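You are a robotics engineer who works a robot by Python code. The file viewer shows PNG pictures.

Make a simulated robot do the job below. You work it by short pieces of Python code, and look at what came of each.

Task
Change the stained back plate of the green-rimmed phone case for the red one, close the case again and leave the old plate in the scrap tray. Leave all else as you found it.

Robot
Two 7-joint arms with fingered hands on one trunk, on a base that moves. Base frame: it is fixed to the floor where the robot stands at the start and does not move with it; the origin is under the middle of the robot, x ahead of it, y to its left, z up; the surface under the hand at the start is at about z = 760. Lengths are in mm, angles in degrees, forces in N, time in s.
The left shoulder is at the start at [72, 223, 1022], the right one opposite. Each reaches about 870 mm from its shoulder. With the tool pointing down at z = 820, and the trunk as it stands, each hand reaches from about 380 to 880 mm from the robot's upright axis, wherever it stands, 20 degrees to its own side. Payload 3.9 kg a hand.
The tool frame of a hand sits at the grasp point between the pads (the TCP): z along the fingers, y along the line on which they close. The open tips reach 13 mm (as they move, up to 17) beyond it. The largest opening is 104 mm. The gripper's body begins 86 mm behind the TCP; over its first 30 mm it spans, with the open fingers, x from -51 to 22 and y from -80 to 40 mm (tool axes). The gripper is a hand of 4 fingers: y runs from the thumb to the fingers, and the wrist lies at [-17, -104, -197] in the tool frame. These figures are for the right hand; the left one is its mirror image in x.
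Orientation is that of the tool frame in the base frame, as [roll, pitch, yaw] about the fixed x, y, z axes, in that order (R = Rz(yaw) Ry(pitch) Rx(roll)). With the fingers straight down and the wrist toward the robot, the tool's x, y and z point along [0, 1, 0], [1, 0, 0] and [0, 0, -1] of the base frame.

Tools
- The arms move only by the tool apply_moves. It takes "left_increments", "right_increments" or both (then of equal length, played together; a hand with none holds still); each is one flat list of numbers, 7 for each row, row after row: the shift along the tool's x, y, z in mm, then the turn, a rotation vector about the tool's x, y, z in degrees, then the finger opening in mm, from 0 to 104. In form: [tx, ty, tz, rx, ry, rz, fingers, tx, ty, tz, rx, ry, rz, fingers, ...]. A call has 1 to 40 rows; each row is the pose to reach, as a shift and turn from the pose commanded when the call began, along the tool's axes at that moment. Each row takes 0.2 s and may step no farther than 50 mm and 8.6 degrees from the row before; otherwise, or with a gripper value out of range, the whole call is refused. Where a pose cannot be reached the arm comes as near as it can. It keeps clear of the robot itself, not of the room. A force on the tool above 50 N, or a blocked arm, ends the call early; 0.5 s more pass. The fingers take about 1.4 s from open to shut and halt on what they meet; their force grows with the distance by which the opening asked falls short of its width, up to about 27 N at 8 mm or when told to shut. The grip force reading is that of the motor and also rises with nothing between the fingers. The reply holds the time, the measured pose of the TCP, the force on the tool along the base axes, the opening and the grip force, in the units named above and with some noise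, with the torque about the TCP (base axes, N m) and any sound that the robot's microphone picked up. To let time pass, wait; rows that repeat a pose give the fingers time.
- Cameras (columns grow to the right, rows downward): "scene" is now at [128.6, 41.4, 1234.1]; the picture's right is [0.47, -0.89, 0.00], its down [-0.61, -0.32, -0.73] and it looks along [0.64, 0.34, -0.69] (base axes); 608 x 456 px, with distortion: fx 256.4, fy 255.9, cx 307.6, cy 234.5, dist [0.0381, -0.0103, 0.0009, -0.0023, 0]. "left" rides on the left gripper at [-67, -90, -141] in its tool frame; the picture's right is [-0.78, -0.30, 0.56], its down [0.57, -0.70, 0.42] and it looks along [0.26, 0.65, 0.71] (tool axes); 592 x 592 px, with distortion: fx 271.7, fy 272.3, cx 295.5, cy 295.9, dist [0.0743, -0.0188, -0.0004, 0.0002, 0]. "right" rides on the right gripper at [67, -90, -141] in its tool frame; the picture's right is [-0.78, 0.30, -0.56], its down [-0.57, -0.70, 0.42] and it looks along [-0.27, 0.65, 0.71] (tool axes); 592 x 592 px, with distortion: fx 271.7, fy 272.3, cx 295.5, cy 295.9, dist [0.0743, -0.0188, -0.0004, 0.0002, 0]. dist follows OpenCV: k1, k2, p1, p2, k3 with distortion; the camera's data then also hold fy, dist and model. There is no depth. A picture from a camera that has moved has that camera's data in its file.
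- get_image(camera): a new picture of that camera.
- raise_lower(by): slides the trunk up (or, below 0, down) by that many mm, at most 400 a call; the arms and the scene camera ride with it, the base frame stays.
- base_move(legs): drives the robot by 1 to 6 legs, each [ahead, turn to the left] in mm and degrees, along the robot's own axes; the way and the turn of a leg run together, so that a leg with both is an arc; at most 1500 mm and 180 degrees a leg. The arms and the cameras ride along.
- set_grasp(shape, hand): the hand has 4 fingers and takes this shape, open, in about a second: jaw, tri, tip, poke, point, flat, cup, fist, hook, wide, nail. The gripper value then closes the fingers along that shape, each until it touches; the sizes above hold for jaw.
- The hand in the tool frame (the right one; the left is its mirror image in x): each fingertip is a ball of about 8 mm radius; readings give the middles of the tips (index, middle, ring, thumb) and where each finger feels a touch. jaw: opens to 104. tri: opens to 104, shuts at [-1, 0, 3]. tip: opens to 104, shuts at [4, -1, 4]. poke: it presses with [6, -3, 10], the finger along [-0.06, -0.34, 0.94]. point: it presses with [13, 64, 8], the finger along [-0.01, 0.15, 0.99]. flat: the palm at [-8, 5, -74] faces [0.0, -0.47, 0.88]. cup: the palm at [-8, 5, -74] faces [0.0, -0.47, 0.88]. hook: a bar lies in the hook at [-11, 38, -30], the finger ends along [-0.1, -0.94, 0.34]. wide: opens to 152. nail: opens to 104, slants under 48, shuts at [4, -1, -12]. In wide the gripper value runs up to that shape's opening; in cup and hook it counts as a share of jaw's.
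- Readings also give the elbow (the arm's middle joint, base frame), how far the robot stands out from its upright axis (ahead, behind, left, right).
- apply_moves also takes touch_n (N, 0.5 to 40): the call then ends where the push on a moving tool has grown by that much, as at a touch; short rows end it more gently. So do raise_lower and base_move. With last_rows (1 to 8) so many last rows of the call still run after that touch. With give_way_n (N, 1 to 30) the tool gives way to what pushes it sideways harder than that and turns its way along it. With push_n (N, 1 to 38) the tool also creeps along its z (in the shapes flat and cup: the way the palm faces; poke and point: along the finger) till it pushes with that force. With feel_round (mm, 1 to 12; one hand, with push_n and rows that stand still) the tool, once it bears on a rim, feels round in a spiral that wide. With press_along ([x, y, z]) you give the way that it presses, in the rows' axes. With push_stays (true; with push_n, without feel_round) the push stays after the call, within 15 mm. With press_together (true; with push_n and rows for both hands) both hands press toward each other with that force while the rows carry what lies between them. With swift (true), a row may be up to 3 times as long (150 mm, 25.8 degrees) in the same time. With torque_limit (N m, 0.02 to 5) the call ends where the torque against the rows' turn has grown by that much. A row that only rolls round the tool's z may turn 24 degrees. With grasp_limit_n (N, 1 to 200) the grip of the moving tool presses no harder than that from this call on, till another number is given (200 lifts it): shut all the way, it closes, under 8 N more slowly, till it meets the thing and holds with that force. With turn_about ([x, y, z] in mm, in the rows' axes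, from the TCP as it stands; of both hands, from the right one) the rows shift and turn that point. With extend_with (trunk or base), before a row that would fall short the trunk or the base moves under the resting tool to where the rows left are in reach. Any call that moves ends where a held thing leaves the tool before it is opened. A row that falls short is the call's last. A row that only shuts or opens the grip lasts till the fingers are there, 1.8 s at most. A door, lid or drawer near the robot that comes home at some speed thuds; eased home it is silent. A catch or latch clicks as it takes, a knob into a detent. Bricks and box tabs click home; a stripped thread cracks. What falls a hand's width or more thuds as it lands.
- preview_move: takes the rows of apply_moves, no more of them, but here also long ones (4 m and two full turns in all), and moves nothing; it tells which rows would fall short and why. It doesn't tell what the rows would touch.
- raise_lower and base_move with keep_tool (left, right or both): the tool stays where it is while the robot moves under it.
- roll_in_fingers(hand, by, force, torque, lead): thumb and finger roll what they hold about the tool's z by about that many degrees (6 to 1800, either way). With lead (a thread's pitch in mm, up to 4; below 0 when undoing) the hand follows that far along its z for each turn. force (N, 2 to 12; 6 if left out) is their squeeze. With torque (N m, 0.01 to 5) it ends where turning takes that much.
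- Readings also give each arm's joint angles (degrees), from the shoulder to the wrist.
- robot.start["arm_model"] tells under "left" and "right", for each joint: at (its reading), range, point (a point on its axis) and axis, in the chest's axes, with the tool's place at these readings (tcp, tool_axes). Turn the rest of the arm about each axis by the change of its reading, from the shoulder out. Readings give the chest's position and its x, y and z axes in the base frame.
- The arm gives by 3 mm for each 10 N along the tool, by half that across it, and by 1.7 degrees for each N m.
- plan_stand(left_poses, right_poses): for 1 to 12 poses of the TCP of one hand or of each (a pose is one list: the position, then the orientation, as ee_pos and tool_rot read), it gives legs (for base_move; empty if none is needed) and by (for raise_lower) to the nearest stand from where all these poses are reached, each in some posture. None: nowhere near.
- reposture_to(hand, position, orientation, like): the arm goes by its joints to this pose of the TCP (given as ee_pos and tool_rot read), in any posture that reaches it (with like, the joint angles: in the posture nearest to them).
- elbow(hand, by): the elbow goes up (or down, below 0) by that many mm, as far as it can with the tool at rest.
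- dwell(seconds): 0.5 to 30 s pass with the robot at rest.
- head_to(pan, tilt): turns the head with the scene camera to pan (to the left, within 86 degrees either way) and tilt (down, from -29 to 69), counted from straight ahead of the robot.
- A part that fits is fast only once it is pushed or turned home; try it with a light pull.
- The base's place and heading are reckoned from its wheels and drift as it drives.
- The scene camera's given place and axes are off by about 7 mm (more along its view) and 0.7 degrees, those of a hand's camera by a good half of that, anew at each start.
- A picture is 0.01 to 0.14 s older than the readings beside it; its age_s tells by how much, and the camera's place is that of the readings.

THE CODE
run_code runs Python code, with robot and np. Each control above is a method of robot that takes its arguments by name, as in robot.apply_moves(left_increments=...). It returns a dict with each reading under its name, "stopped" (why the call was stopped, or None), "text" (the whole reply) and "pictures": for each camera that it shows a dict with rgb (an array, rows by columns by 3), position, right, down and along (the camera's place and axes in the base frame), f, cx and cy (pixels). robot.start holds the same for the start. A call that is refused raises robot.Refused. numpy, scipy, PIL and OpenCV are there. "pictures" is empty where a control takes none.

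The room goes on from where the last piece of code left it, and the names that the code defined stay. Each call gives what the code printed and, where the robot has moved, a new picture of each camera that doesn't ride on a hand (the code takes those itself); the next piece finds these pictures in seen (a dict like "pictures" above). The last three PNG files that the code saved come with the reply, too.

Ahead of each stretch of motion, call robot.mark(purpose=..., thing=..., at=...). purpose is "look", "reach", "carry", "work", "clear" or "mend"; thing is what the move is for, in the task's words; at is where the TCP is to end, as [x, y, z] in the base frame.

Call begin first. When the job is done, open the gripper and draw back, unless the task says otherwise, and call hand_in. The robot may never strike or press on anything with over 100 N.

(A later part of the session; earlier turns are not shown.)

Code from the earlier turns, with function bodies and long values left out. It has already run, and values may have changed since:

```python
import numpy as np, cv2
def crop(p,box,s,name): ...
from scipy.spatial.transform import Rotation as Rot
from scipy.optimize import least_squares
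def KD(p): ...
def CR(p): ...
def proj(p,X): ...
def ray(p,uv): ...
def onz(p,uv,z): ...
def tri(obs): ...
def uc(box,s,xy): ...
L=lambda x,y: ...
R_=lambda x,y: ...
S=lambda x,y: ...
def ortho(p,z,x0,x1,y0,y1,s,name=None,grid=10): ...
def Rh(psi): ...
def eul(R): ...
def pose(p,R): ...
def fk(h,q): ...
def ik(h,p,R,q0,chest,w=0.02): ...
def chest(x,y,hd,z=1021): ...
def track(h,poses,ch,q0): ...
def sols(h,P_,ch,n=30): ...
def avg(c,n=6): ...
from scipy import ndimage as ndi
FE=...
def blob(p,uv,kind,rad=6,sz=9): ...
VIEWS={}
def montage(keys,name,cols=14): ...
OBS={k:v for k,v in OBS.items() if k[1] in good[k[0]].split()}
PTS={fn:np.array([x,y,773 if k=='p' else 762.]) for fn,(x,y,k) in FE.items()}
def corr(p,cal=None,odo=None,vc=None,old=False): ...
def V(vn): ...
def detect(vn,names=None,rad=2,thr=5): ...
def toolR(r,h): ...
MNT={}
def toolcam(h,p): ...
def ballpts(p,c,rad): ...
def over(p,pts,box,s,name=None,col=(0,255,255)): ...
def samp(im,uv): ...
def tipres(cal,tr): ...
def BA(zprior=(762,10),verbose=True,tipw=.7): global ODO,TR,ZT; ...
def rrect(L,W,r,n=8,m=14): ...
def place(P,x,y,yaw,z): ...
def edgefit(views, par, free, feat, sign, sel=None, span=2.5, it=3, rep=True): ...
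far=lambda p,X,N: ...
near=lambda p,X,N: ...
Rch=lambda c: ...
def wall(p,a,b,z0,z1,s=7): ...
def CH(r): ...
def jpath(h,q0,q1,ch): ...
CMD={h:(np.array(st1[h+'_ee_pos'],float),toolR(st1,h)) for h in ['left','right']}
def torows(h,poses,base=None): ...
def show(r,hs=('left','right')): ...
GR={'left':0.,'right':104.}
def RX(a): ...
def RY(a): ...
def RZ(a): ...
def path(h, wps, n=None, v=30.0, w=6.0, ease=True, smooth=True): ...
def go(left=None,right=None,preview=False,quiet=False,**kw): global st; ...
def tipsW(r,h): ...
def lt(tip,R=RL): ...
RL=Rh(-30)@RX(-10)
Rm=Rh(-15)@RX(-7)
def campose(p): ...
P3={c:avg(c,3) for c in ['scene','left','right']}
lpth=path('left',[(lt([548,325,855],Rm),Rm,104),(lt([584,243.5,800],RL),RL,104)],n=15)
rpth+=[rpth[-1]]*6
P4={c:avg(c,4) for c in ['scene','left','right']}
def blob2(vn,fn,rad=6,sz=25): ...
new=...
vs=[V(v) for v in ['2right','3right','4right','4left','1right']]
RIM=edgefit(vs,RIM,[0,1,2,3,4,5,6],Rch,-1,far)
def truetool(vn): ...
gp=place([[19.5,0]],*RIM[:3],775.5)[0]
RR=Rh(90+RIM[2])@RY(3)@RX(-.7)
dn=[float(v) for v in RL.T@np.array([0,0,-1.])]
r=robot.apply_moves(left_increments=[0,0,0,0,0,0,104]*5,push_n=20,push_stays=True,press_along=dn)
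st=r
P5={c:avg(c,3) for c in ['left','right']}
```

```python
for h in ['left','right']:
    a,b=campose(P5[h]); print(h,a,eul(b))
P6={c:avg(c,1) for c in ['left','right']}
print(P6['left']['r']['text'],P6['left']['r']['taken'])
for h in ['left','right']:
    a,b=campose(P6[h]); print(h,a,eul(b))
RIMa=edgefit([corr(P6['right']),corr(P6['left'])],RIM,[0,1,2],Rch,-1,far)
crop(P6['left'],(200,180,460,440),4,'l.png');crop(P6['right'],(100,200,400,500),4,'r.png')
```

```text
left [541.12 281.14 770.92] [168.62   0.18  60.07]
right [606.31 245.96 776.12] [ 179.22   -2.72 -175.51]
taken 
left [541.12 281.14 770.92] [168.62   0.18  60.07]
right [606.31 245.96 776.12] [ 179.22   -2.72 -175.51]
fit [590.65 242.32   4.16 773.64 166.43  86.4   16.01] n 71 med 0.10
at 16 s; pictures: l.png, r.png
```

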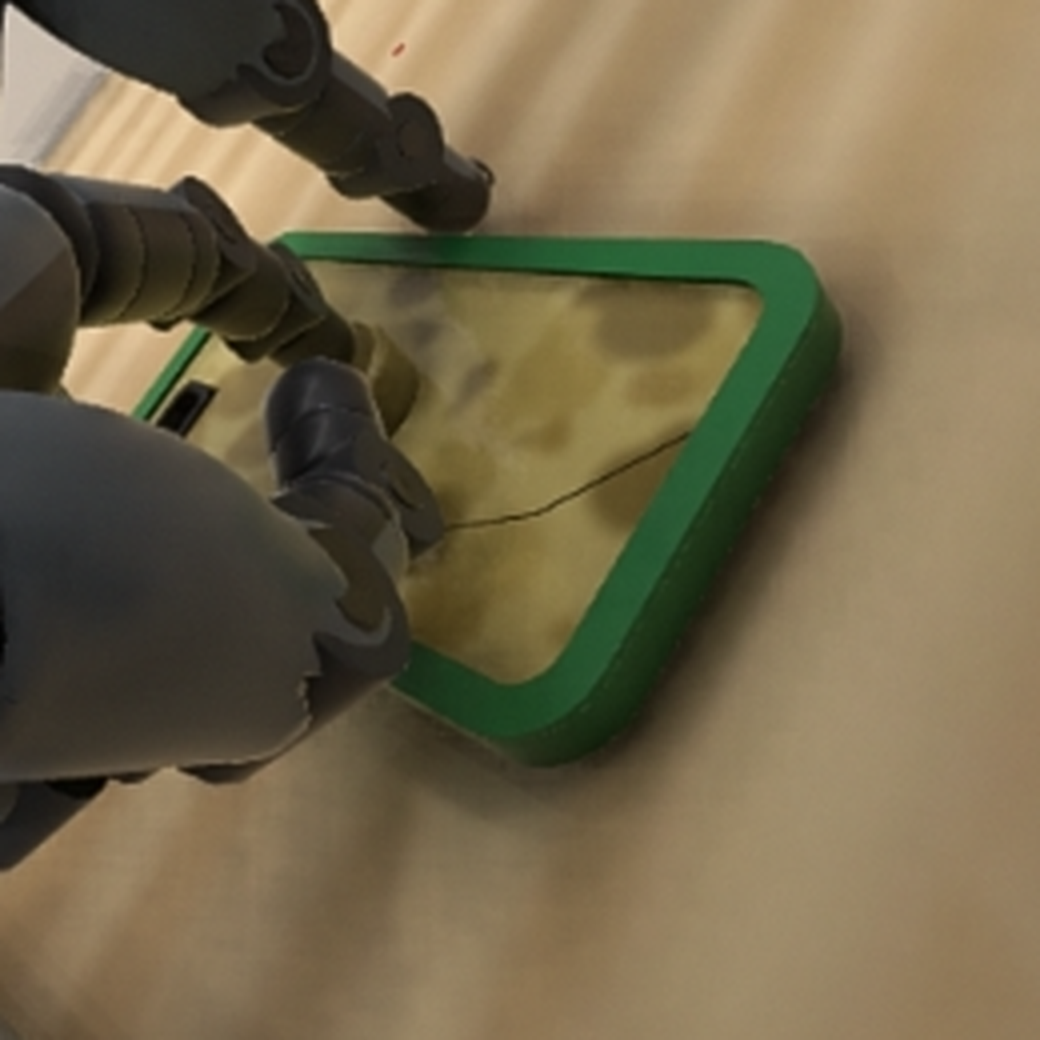

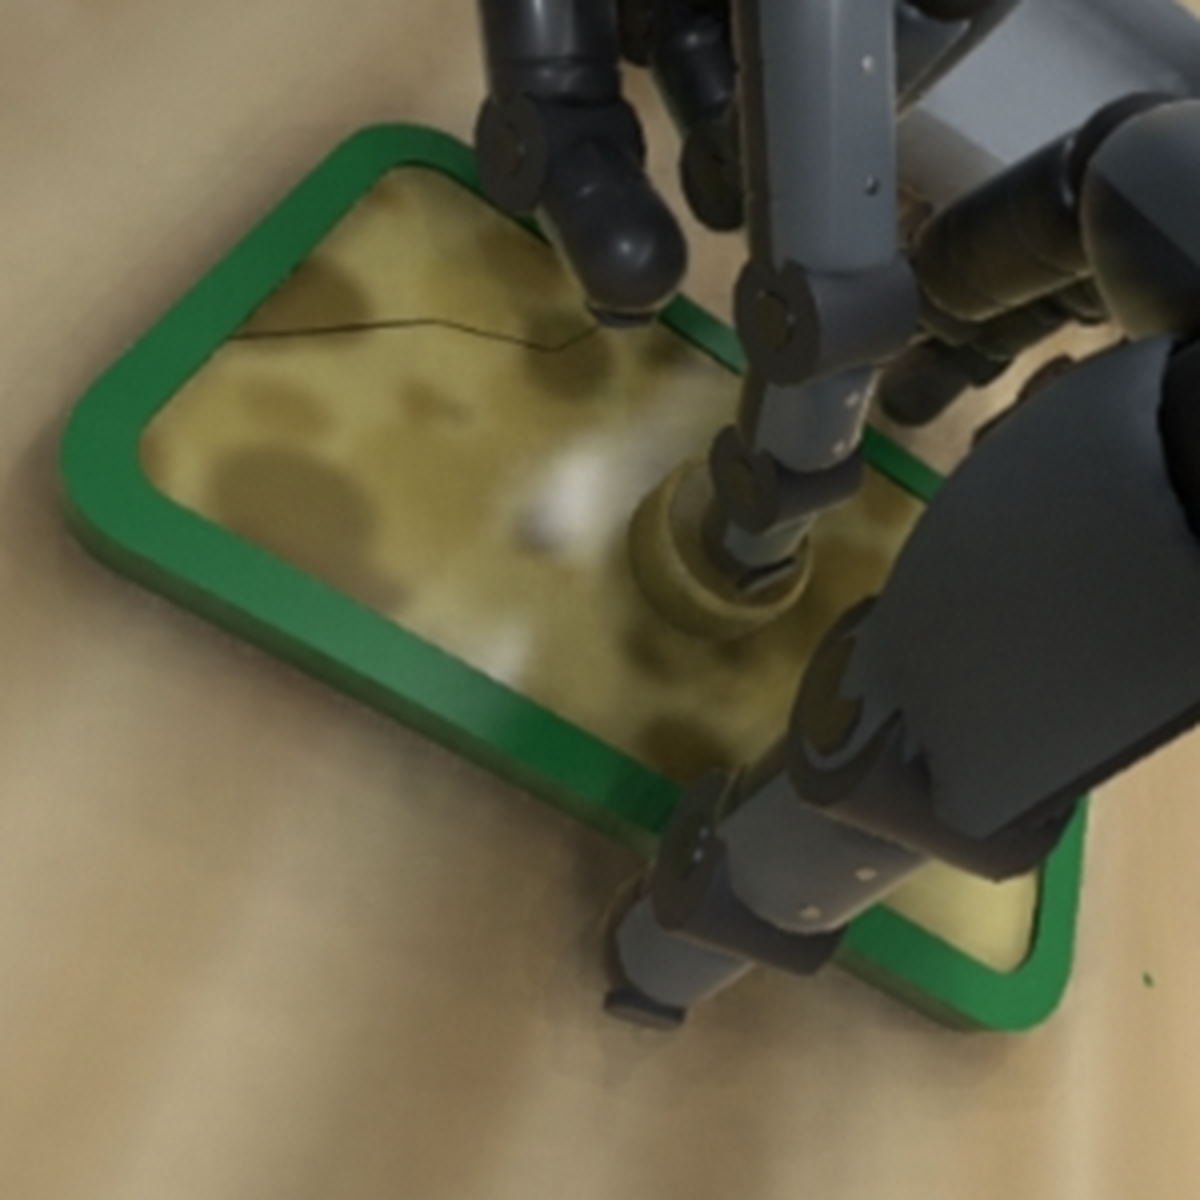

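```python
def withtool(p,pos,R):
    h=p['cam']; q=dict(p); q['position']=pos+R@MNT[h][0]; q['right'],q['down'],q['along']=MNT[h][1]@R.T; return corr(q)
Rr_=toolR(st,'right')
RIMa=edgefit([withtool(P6['right'],CMD['right'][0],Rr_)],RIMa,[0,1,2],Rch,-1,far)
gp=place([[18.5,0]],*RIMa[:3],775.2)[0]; RR=Rh(90+RIMa[2])@RY(3)@RX(-.7); print(gp,CMD['right'][0])
robot.mark(purpose='reach',thing='green rim',at=[float(v) for v in gp])
rp_=[(gp,RR,88),(gp,RR,70),(gp,RR,70)]
r=robot.apply_moves(left_increments=[0,0.3,0.3,0,0,0,104]*3,right_increments=torows('right',rp_)); st=r; CMD['right']=(gp,RR); GR['right']=70; show(r)
print(tipsW(r,'left')[0],'\n',tipsW(r,'right'))
P7={c:avg(c,3) for c in ['left','right']}
crop(P7['left'],(200,180,460,440),4,'l.png');crop(P7['right'],(100,200,400,500),4,'r.png')
```

```text
fit [592.1  240.92   4.11 773.64 166.43  86.4   16.01] n 42 med 0.07
[610.55 242.25 775.2 ] [607.59 244.97 775.5 ]
t 17.7 stopped: None
left [541.2, 282.2, 772.3] [168.0, 0.1, 60.2] F [-0.6, 0.4, 13.9] T [-0.64, -0.72, -0.03] w 0.0 gf 0.1 
   tips [[-13.3, 66.2, -0.9], [11.1, -6.8, -56.1], [30.6, -10.8, -60.8], [-17.4, 30.1, -25.6]] 
   q [-9.6, 12.7, -16.0, 129.7, 34.2, -73.2, -27.7] elb [99.8, 303.3, 837.9]
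right [610.4, 241.7, 776.8] [179.1, -2.9, -175.9] F [-1.1, 0.8, 2.3] T [0.32, 0.01, -0.06] w 89.5 gf 27.1 
   tips [[11.1, 48.0, 5.5], [-10.8, 49.6, 4.0], [-33.4, 48.0, 0.3], [-0.4, -49.2, 4.1]] 
   q [51.4, 42.1, -66.1, 106.8, 68.6, -49.7, -3.8] elb [567.7, -203.6, 1002.8]
  > left_mean force: [-0.74, 1.15, 12.22]
  > left_touch: [[-12.4, 64.9, 3.4], -, -, -]
  > right_mean force: [-0.45, 0.18, 1.72]
  > right_touch: [[10.8, 43.4, 5.1], [-10.4, 42.9, 3.8], [-33.8, 43.0, 3.6], [-1.1, -43.1, 3.4]]
  > left joints allow a turn about the tool's z of: [260.0, -40.0]
  > right joints allow a turn about the tool's z of: [120.0, -170.0]
  > chest position: [150.1, 26.5, 1122.5]
[590.63 238.59 786.97] 
 [[595.67 288.85 772.62]
 [617.45 291.99 773.04]
 [640.26 291.96 775.56]
 [614.07 192.71 771.91]]
at 18 s; pictures: scene, l.png, r.png
```

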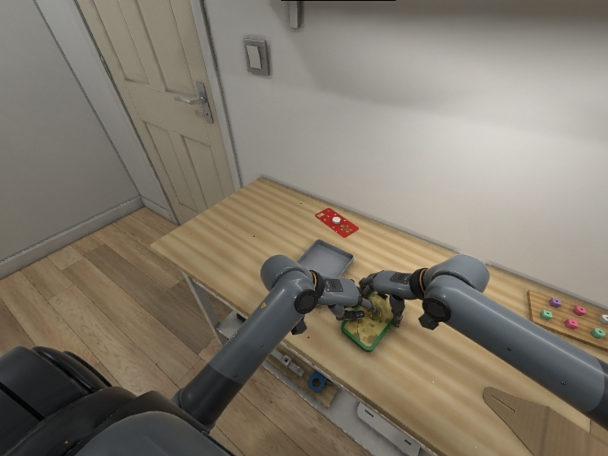

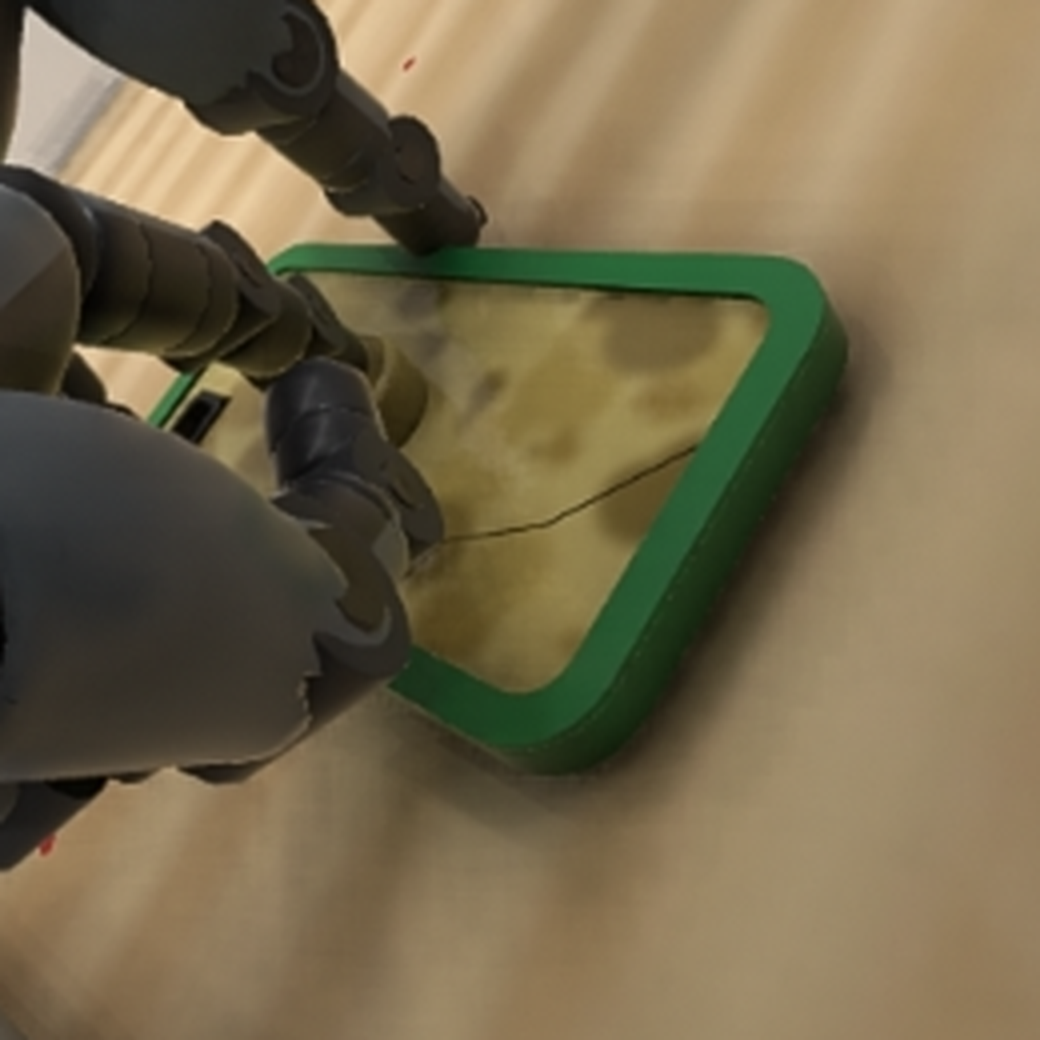

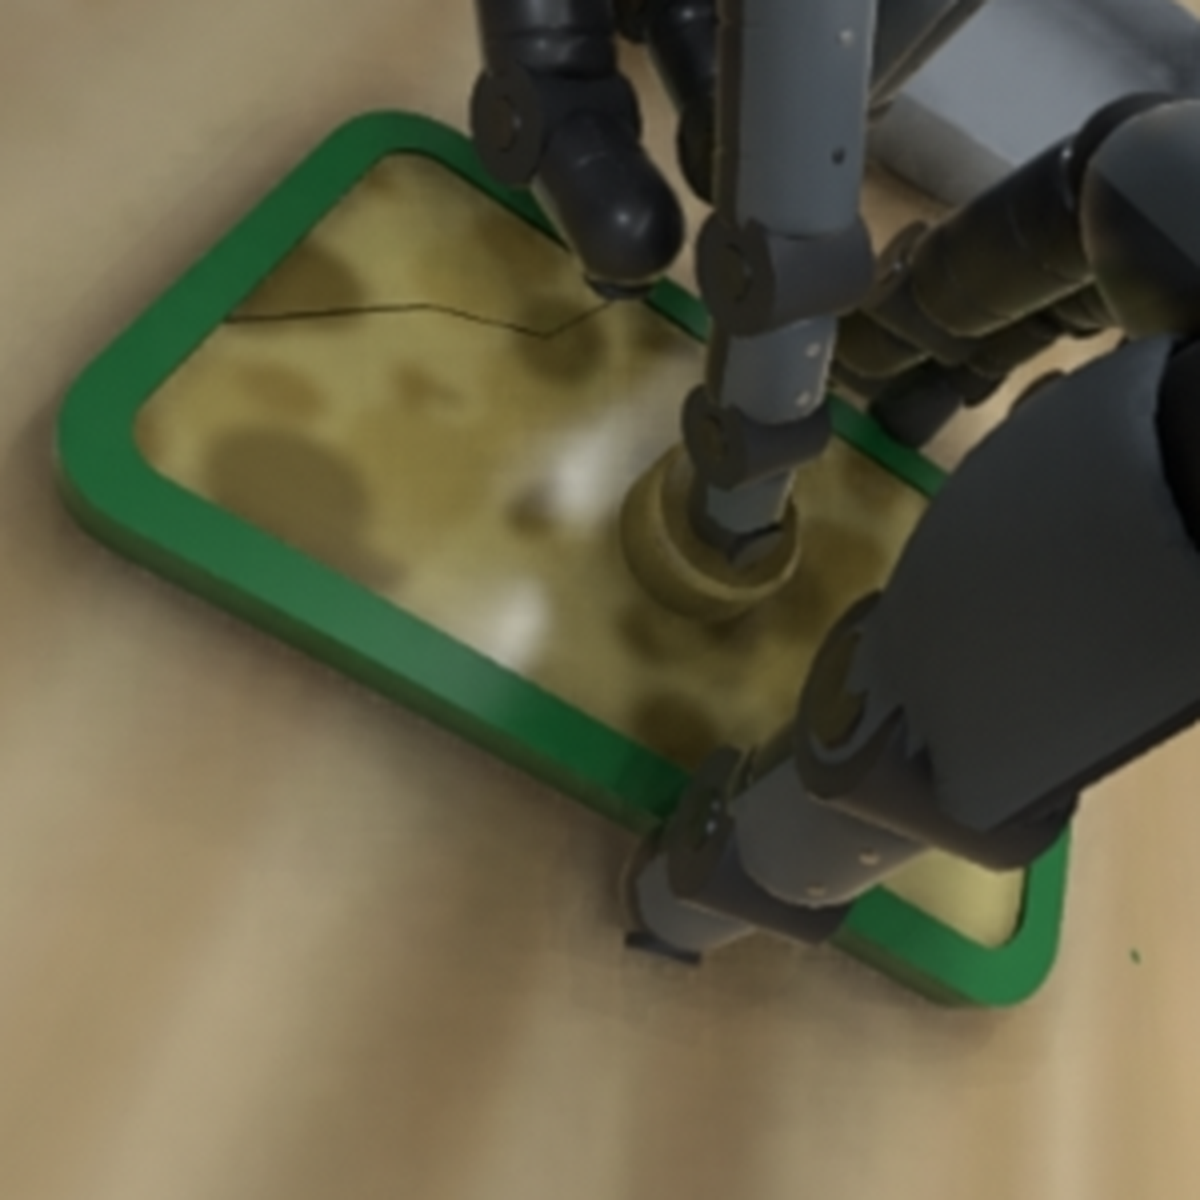

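```python
def selfcam(vp,names,rad=6,guess=None):
    # refine the pose of one picture from table specks; returns the corrected picture
    p=guess or corr(vp); O=[]
    for fn in names:
        dd=PTS[fn]-p['position']
        if np.degrees(np.arccos(dd@p['along']/np.linalg.norm(dd)))>58: continue
        uv=proj(p,PTS[fn])[0]; b=blob(p,uv,FE[fn][2],rad=rad,sz=25 if (fn in 'FGA' and p['cam']!='scene') else 13)
        if b and b[1]>5: O.append((fn,b[0]))
    def mk(x):
        q=dict(p); q['position']=p['position']+x[:3]; q['right'],q['down'],q['along']=(Rot.from_rotvec(np.radians(x[3:])).as_matrix()@CR(p).T).T; return q
    if not O: return p
    def f(x): return np.r_[((proj(mk(x),[PTS[o[0]] for o in O])-np.array([o[1] for o in O]))/.25).ravel(),x/np.array([.8,.8,.8,.07,.07,.07])]
    s=least_squares(f,np.zeros(6),loss='cauchy',f_scale=3); print('selfcam',p['cam'],s.x,[(o[0],round(float(np.hypot(*s.fun[2*i:2*i+2])*.25),1)) for i,o in enumerate(O)]); return mk(s.x)
def toolof(p):
    q=toolcam(p['cam'],p); Rt=CR(p).T@CR(q); return p['position']-Rt@q['position'],Rt
pr=selfcam(P7['right'],'CFL'); pl=selfcam(P7['left'],'ABEFGM')
a,b=toolof(pr); print(a,eul(b)); print(np.array(st['right_fingertips'])@b.T+a)
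print(toolof(pl)[0])
RIMa=edgefit([pr,pl],RIMa,[0,1,2,3],Rch,-1,far)
```

```text
selfcam right [ 0.66 -0.28  0.19 -0.02 -0.06  0.03] [('C', 0.1), ('F', 0.1)]
selfcam left [-0.09  1.43  0.1   0.01  0.04 -0.02] [('A', 0.6), ('B', 0.2), ('E', 0.1), ('G', 0.3), ('M', 0.1)]
[609.77 241.95 777.  ] [ 178.95   -2.75 -175.7 ]
[[594.89 289.06 772.93]
 [616.66 292.27 773.4 ]
 [639.47 292.31 775.98]
 [613.61 192.98 771.99]]
[541.2  281.97 773.06]
fit [591.68 240.86   3.96 773.58 166.43  86.4   16.01] n 66 med 0.09
at 18 s; pictures: none, as the robot has not moved
```

```python
CMD['right']=(np.array([610.1,241.8,776.3]),CMD['right'][1])
gp=place([[18.5,0]],*RIMa[:3],773.5)[0]; RR=Rh(90+RIMa[2])@RY(4.5)@RX(.5); print(gp)
robot.mark(purpose='reach',thing='green rim',at=[float(v) for v in gp])
p0,R0=CMD['right']
r=go(right=[(p0,R0,95),(gp,RR,95),(gp,RR,92),(gp,RR,70),(gp,RR,70)]); show(r,['left'])
print(tipsW(r,'right'))
P7={c:avg(c,3) for c in ['left','right']}
pr=selfcam(P7['right'],'CFL'); pl=selfcam(P7['left'],'ABEFGM')
a,b=toolof(pr); print(a,eul(b)); print(np.array(st['right_fingertips'])@b.T+a)
RIMa=edgefit([pr,pl],RIMa,[0,1,2,3],Rch,-1,far)
crop(P7['left'],(200,180,460,440),4,'l.png');crop(P7['right'],(100,200,400,500),4,'r.png')
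```

```text
[610.14 242.14 773.5 ]
t 20.0 stopped: None
right [609.6, 243.5, 773.7] [-179.8, -4.2, -175.8] F [-0.4, 1.9, 2.8] T [0.16, 0.09, -0.01] w 87.5 gf 26.5 
   tips [[11.3, 49.7, 5.4], [-10.5, 48.1, 4.1], [-33.9, 48.0, 0.0], [-0.8, -48.2, 3.9]] 
   q [52.1, 41.2, -66.2, 105.2, 70.6, -50.9, -4.5] elb [566.8, -198.0, 1005.4]
  > left_mean force: [2.7, -1.75, 14.61]
  > left_touch: [[-13.2, 61.7, 4.1], -, -, -]
  > right_mean force: [-0.45, 1.6, 2.23]
  > right_touch: [[10.7, 43.2, 2.5], [-10.9, 42.6, 3.9], [-33.9, 42.5, 1.0], [-0.1, -44.1, 3.0]]
  > right joints allow a turn about the tool's z of: [130.0, -160.0]
  > chest position: [149.4, 26.9, 1122.0]
t 20.0 stopped: None
left [543.6, 280.8, 773.8] [167.9, 0.1, 60.2] F [2.5, -0.8, 14.6] T [-0.61, -0.67, 0.04] w 95.9 gf 0.0 
   tips [[-13.2, 62.4, 0.7], [11.1, -6.8, -56.1], [30.6, -10.8, -60.8], [-17.4, 30.1, -25.6]] 
   q [-9.5, 12.6, -16.1, 129.6, 34.1, -73.2, -27.6] elb [99.8, 303.3, 837.9]
  > left_mean force: [2.7, -1.75, 14.61]
  > left_touch: [[-13.2, 61.7, 4.1], -, -, -]
  > right_mean force: [-0.45, 1.6, 2.23]
  > right_touch: [[10.7, 43.2, 2.5], [-10.9, 42.6, 3.9], [-33.9, 42.5, 1.0], [-0.1, -44.1, 3.0]]
  > right joints allow a turn about the tool's z of: [130.0, -160.0]
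  > chest position: [149.4, 26.9, 1122.0]
[[594.31 292.19 768.97]
 [616.21 292.2  768.67]
 [639.79 293.85 771.05]
 [613.65 195.45 769.92]]
selfcam right [ 0.89 -1.12 -0.25 -0.04 -0.08  0.04] [('C', 0.1), ('F', 0.2)]
selfcam left [-0.76  0.73  1.8   0.   -0.    0.02] [('A', 0.1), ('B', 0.1), ('E', 0.1), ('G', 0.0), ('M', 0.1)]
[609.95 242.56 773.73] [-179.76   -4.23 -175.72]
[[594.59 291.22 768.97]
 [616.48 291.26 768.67]
 [640.06 292.95 771.03]
 [614.07 194.51 769.98]]
fit [591.38 240.95   3.93 773.61 166.43  86.4   16.01] n 66 med 0.08
at 20 s; pictures: scene, l.png, r.png
```

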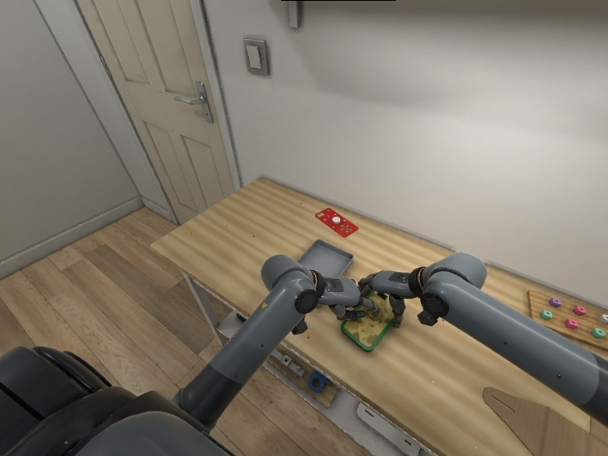

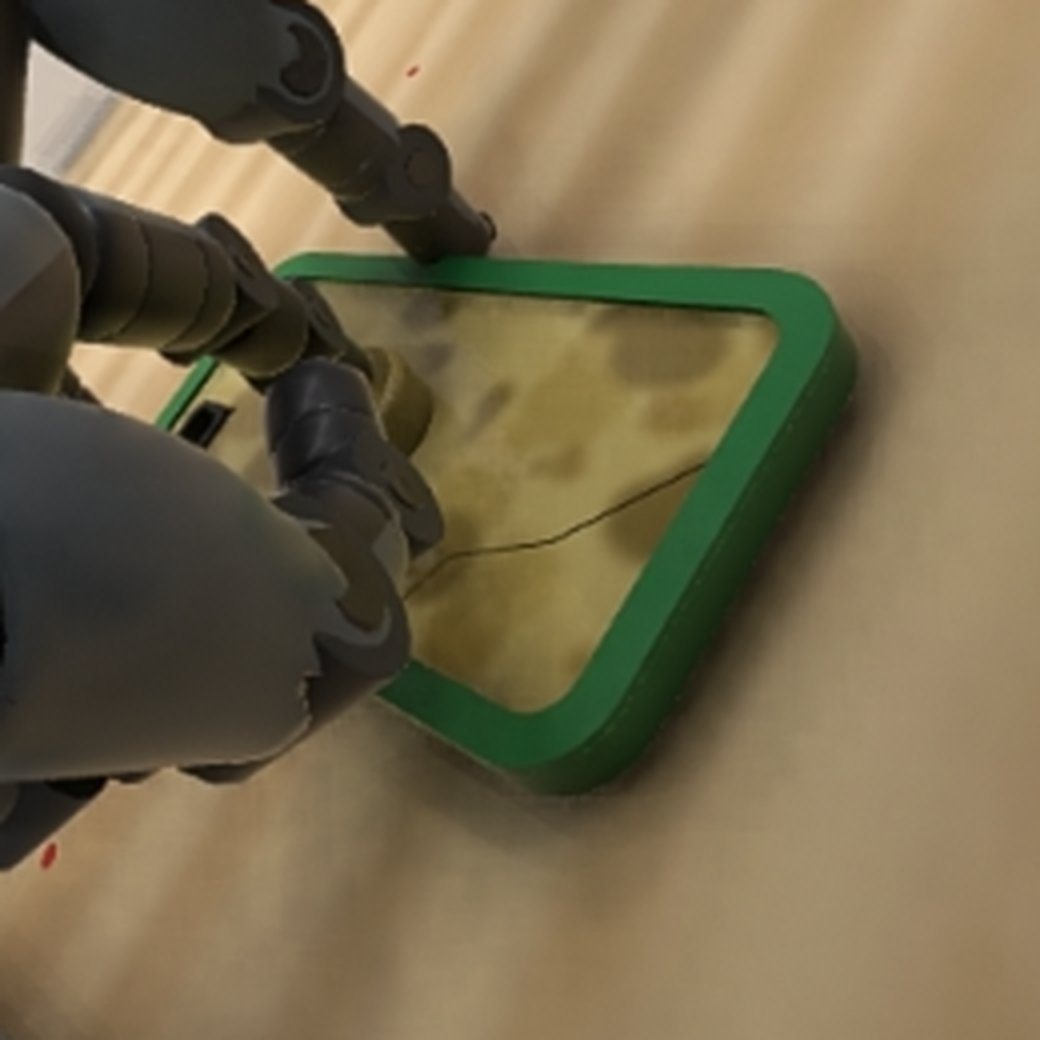

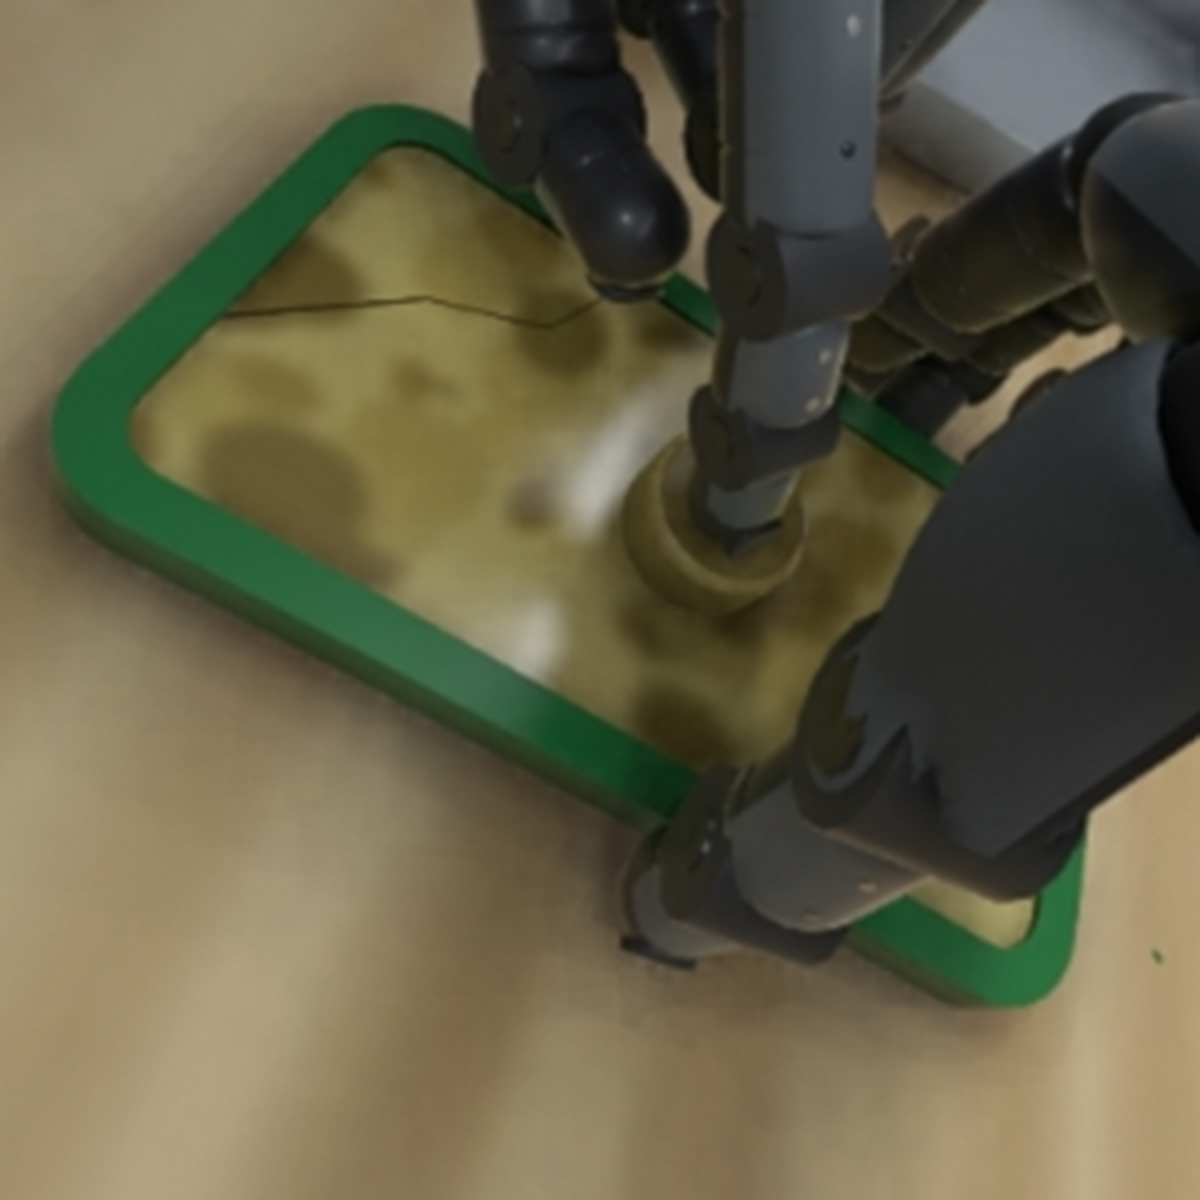

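```python
GRASP=(a.copy(),b.copy(),RIMa.copy())
robot.mark(purpose='work',thing='pull the green rim off the phone case',at=[float(v) for v in gp+[0,0,8]])
r=go(right=[(gp+[0,0,z],RR,70) for z in [1.5,3.5,5.5,7,8]]); show(r,['left'])
P8={c:avg(c,3) for c in ['left','right']}
crop(P8['left'],(200,180,460,440),4,'l.png');crop(P8['right'],(100,200,400,500),4,'r.png')
```

```text
t 21.5 stopped: None
right [609.3, 243.5, 780.3] [-179.6, -4.2, -176.0] F [-0.9, 1.2, -0.4] T [-0.03, -0.02, -0.04] w 87.9 gf 26.9 
   tips [[11.6, 48.1, 6.2], [-11.2, 46.6, 4.2], [-34.2, 47.7, 0.1], [0.3, -49.7, 3.9]] 
   q [52.5, 41.5, -65.8, 105.9, 70.7, -51.7, -3.7] elb [567.1, -199.8, 1007.0]
  > left_touch: [[-13.1, 61.4, 5.7], -, -, -]
  > right_touch: [[11.5, 41.7, 3.8], [-10.8, 41.8, 4.6], [-33.6, 42.0, 1.4], [-0.9, -43.8, 3.6]]
  > right joints allow a turn about the tool's z of: [160.0, -170.0]
  > chest position: [149.4, 26.8, 1122.0]
  > heard: pop
t 21.5 stopped: None
left [543.8, 280.3, 775.4] [167.7, 0.2, 60.1] F [2.2, -2.0, 15.0] T [-0.59, -0.66, 0.02] w 95.9 gf 0.0 
   tips [[-13.4, 61.9, 0.3], [11.1, -6.8, -56.1], [30.6, -10.8, -60.8], [-17.4, 30.1, -25.6]] 
   q [-9.4, 12.6, -16.1, 129.6, 34.3, -73.2, -27.7] elb [98.9, 305.5, 835.7]
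  > left_touch: [[-13.1, 61.4, 5.7], -, -, -]
  > right_touch: [[11.5, 41.7, 3.8], [-10.8, 41.8, 4.6], [-33.6, 42.0, 1.4], [-0.9, -43.8, 3.6]]
  > right joints allow a turn about the tool's z of: [160.0, -170.0]
  > chest position: [149.4, 26.8, 1122.0]
  > heard: pop
at 21 s; pictures: scene, l.png, r.png
```

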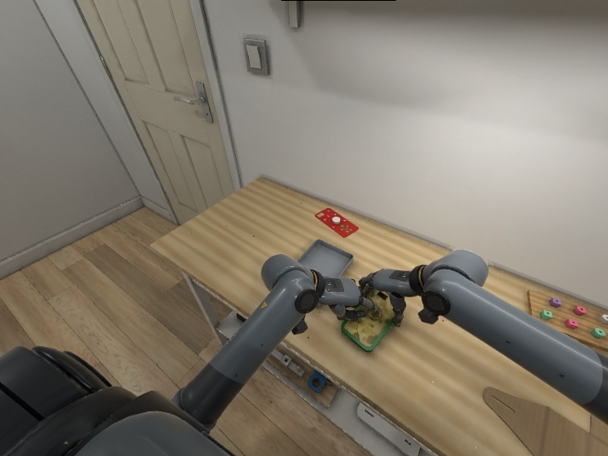

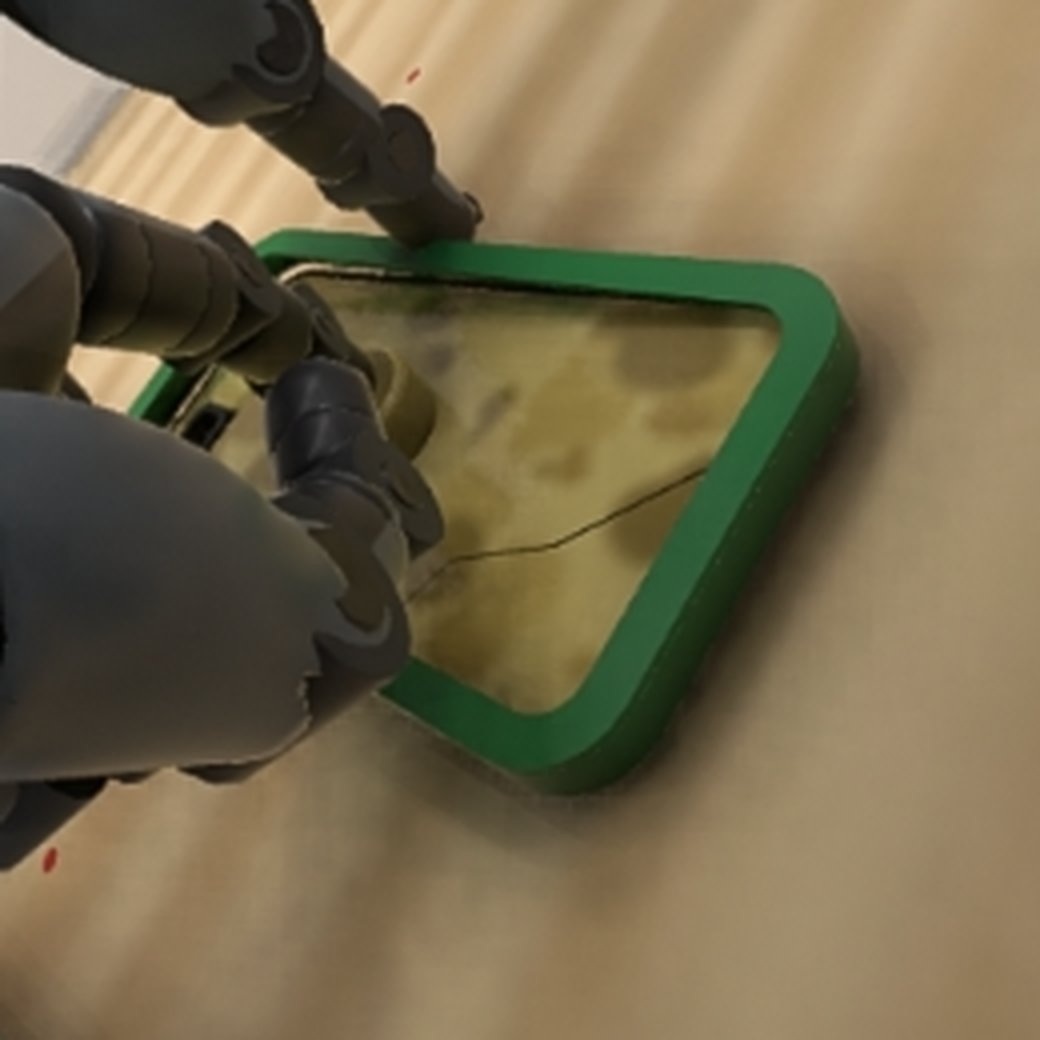

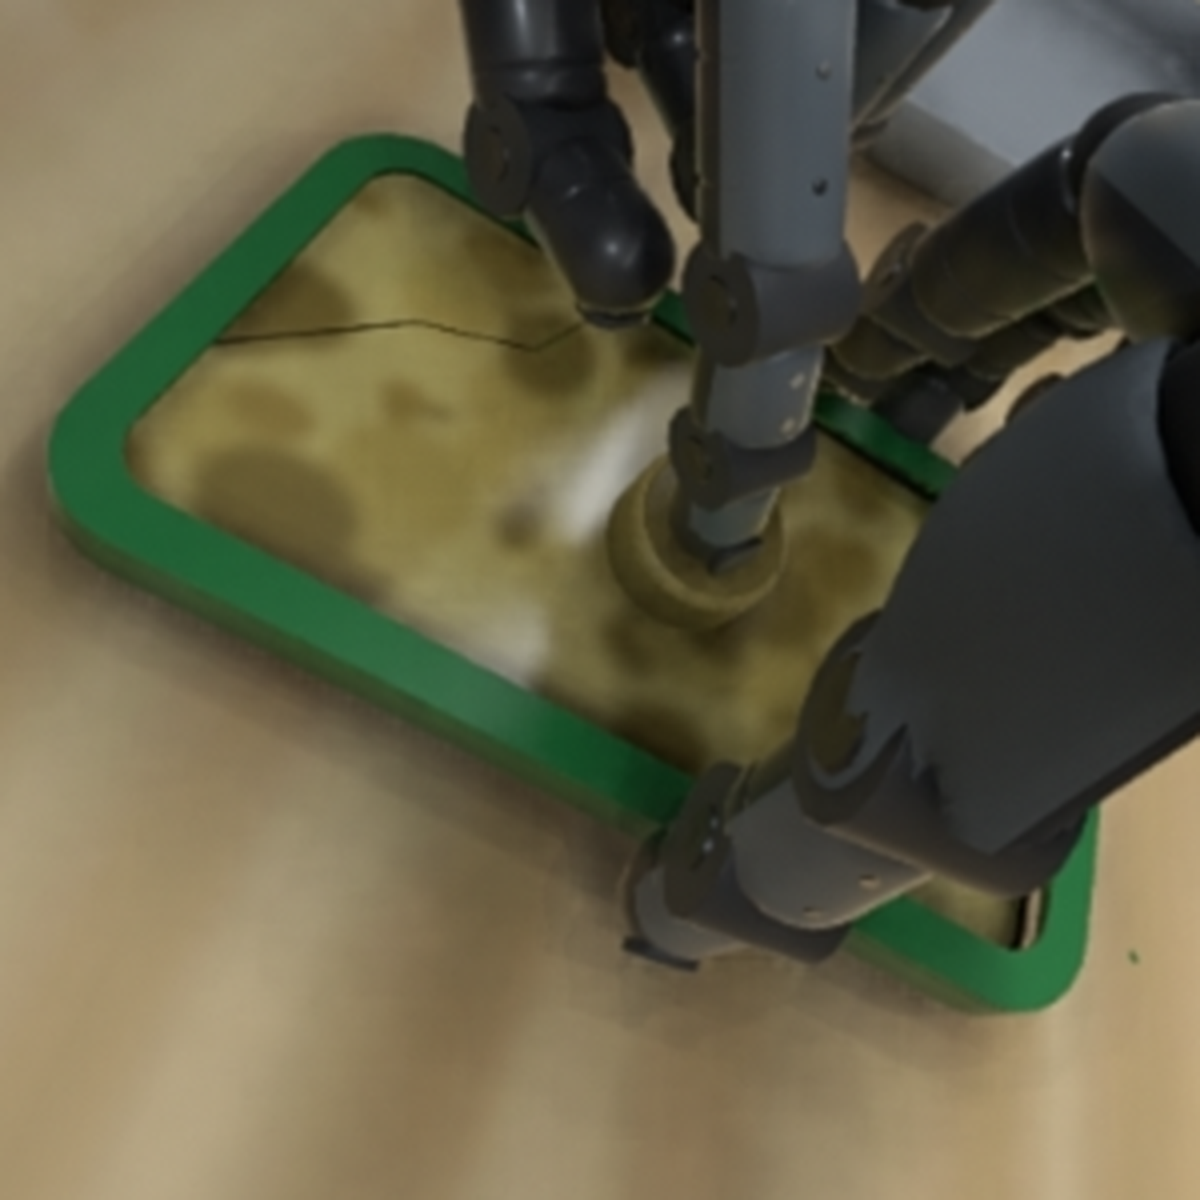

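```python
def RM(q): return RZ(q[3])@RY(q[4])@RX(q[5])
def fit6(views,q,shapes,free=(0,1,2,3,4,5),span=2.5,it=3,prior=None,rep=True,dbg=None):
    # q: x,y,z,yaw,pitch,roll ; shapes: list of dict(dims=(L,W,r),dz,off,feat,sign,sel)
    q=np.array(q,float); free=list(free); q00=q.copy()
    for it_ in range(it):
        obs=[]; R=RM(q)
        for vi,p in enumerate(views):
            for sh in shapes:
                P,N=rrect(*sh['dims'],n=sh.get('n',8),m=sh.get('m',14)); P=P+sh.get('off',(0,0)); X=np.c_[P,np.full(len(P),sh.get('dz',0))]@R.T+q[:3]; Nw=np.c_[N,np.zeros(len(N))]@R.T
                t=np.arange(-span,span+.01,.1); uv=proj(p,(X[:,None]+t[None,:,None]*Nw[:,None]).reshape(-1,3)).reshape(len(X),len(t),2)
                rgb=samp(p['rgb'],uv); g=sh['feat'](rgb); d=-sh['sign']*ndi.gaussian_filter1d(g,3,axis=1,order=1,mode='nearest'); k=d.argmax(1)
                w=np.clip(d-.4*d.max(1)[:,None],0,None)*(np.abs(np.arange(len(t))[None]-k[:,None])<14); kk=(w*np.arange(len(t))).sum(1)/(w.sum(1)+1e-9)
                ok=(k>2)&(k<len(t)-3)&(uv.min((1,2))>1)&(uv[...,0].max(1)<p['rgb'].shape[1]-2)&(uv[...,1].max(1)<p['rgb'].shape[0]-2)&(d.max(1)>.3*np.percentile(d.max(1),75))&((X-p['position'])@p['along']>20)
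                ii=np.arange(len(X)); ins=rgb[ii,np.clip(k-12,0,len(t)-1)]; out=rgb[ii,np.clip(k+12,0,len(t)-1)]
                if sh.get('chk'): ok&=sh['chk'](ins,out)
                if sh.get('sel'): ok&=sh['sel'](p,X,Nw)
                E=X+(-span+.1*kk)[:,None]*Nw
                if ok.any(): obs.append((p,ray(p,proj(p,E[ok])),sh,vi,E[ok]))
        def f(v):
            u=q.copy(); u[free]=v; R=RM(u); out=[]
            for p,d,sh,_,_ in obs:
                o=R.T@(p['position']-u[:3]); dl=d@R; l=(o+dl*((sh.get('dz',0)-o[2])/dl[:,2])[:,None])[:,:2]-sh.get('off',(0,0)); L_,W_,r_=sh['dims']; a=np.abs(l)-[L_/2-r_,W_/2-r_]
                out.append(np.linalg.norm(np.maximum(a,0),axis=1)+np.minimum(a.max(1),0)-r_)
            if prior is not None: out.append(.2*(u-q00)/np.array(prior))
            return np.concatenate(out)
        s=least_squares(f,q[free],loss='cauchy',f_scale=.25); q[free]=s.x
    if rep: print('fit6',q,'n',len(s.fun),'med %.2f'%np.median(np.abs(s.fun)),'sd',.2*np.sqrt(np.diag(np.linalg.pinv(s.jac.T@s.jac))))
    if dbg is not None: dbg[:]=obs
    return q
isg=lambda c:(c[...,1]>1.35*c[...,0])&(c[...,1]>1.15*c[...,2])
isw=lambda c:(c[...,0]>1.03*c[...,1])&(c[...,0]>70)
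RIMSH=[dict(dims=(166.43,86.4,16.0),feat=Rch,sign=-1,sel=far,chk=lambda i,o:isg(i)&isw(o)),
       dict(dims=(150.85,71.23,8.66),feat=Rch,sign=1,sel=near,chk=lambda i,o:isg(o)&(i[...,0]>60)&~isg(i)),
       dict(dims=(166.43,86.4,16.0),dz=-9,feat=Rch,sign=-1,sel=lambda p,X,N:((X-p['position'])*N).sum(1)<-60,chk=lambda i,o:(i[...,1]>1.05*i[...,0])&isw(o))]
def outline(q,dims,dz=0,off=(0,0)):
    P,_=rrect(*dims); return np.c_[P+off,np.full(len(P),dz)]@RM(q).T+q[:3]
q7=fit6([pr,pl],[591.4,241,773.6,3.93,0,0],RIMSH[:2])
pr8=selfcam(P8['right'],'CFL'); pl8=selfcam(P8['left'],'ABEFGM')
q8=fit6([pr8,pl8],[591.4,241,778.6,3.93,-3.5,0],RIMSH[:2],it=5)
print('ends',outline(q8,(166.4,86.4,16))[:,2].min(),outline(q8,(166.4,86.4,16))[:,2].max(),toolof(pr8)[0])
pts=np.vstack([outline(q8,(166.43,86.4,16)),outline(q8,(150.85,71.23,8.66))])
over(pl8,pts,(200,180,460,440),4,'l.png'); over(pr8,pts,(100,200,400,500),4,'r.png');
```

```text
fit6 [591.33 241.02 773.49   3.95   0.03  -0.11] n 92 med 0.05 sd [0.03 0.04 0.06 0.05 0.05 0.08]
selfcam right [ 0.61 -0.1  -0.54 -0.01 -0.02 -0.02] [('C', 0.0), ('F', 0.0)]
selfcam left [-0.45  0.24  0.27 -0.01  0.02  0.03] [('A', 0.0), ('B', 0.2), ('E', 0.1), ('G', 0.0), ('M', 0.1)]
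fit6 [591.04 240.13 777.9    3.78  -3.06  -1.19] n 92 med 0.09 sd [0.04 0.05 0.06 0.05 0.05 0.11]
ends 772.8418467444716 782.9661301736509 [609.62 242.36 780.25]
at 21 s; pictures: l.png, r.png
```

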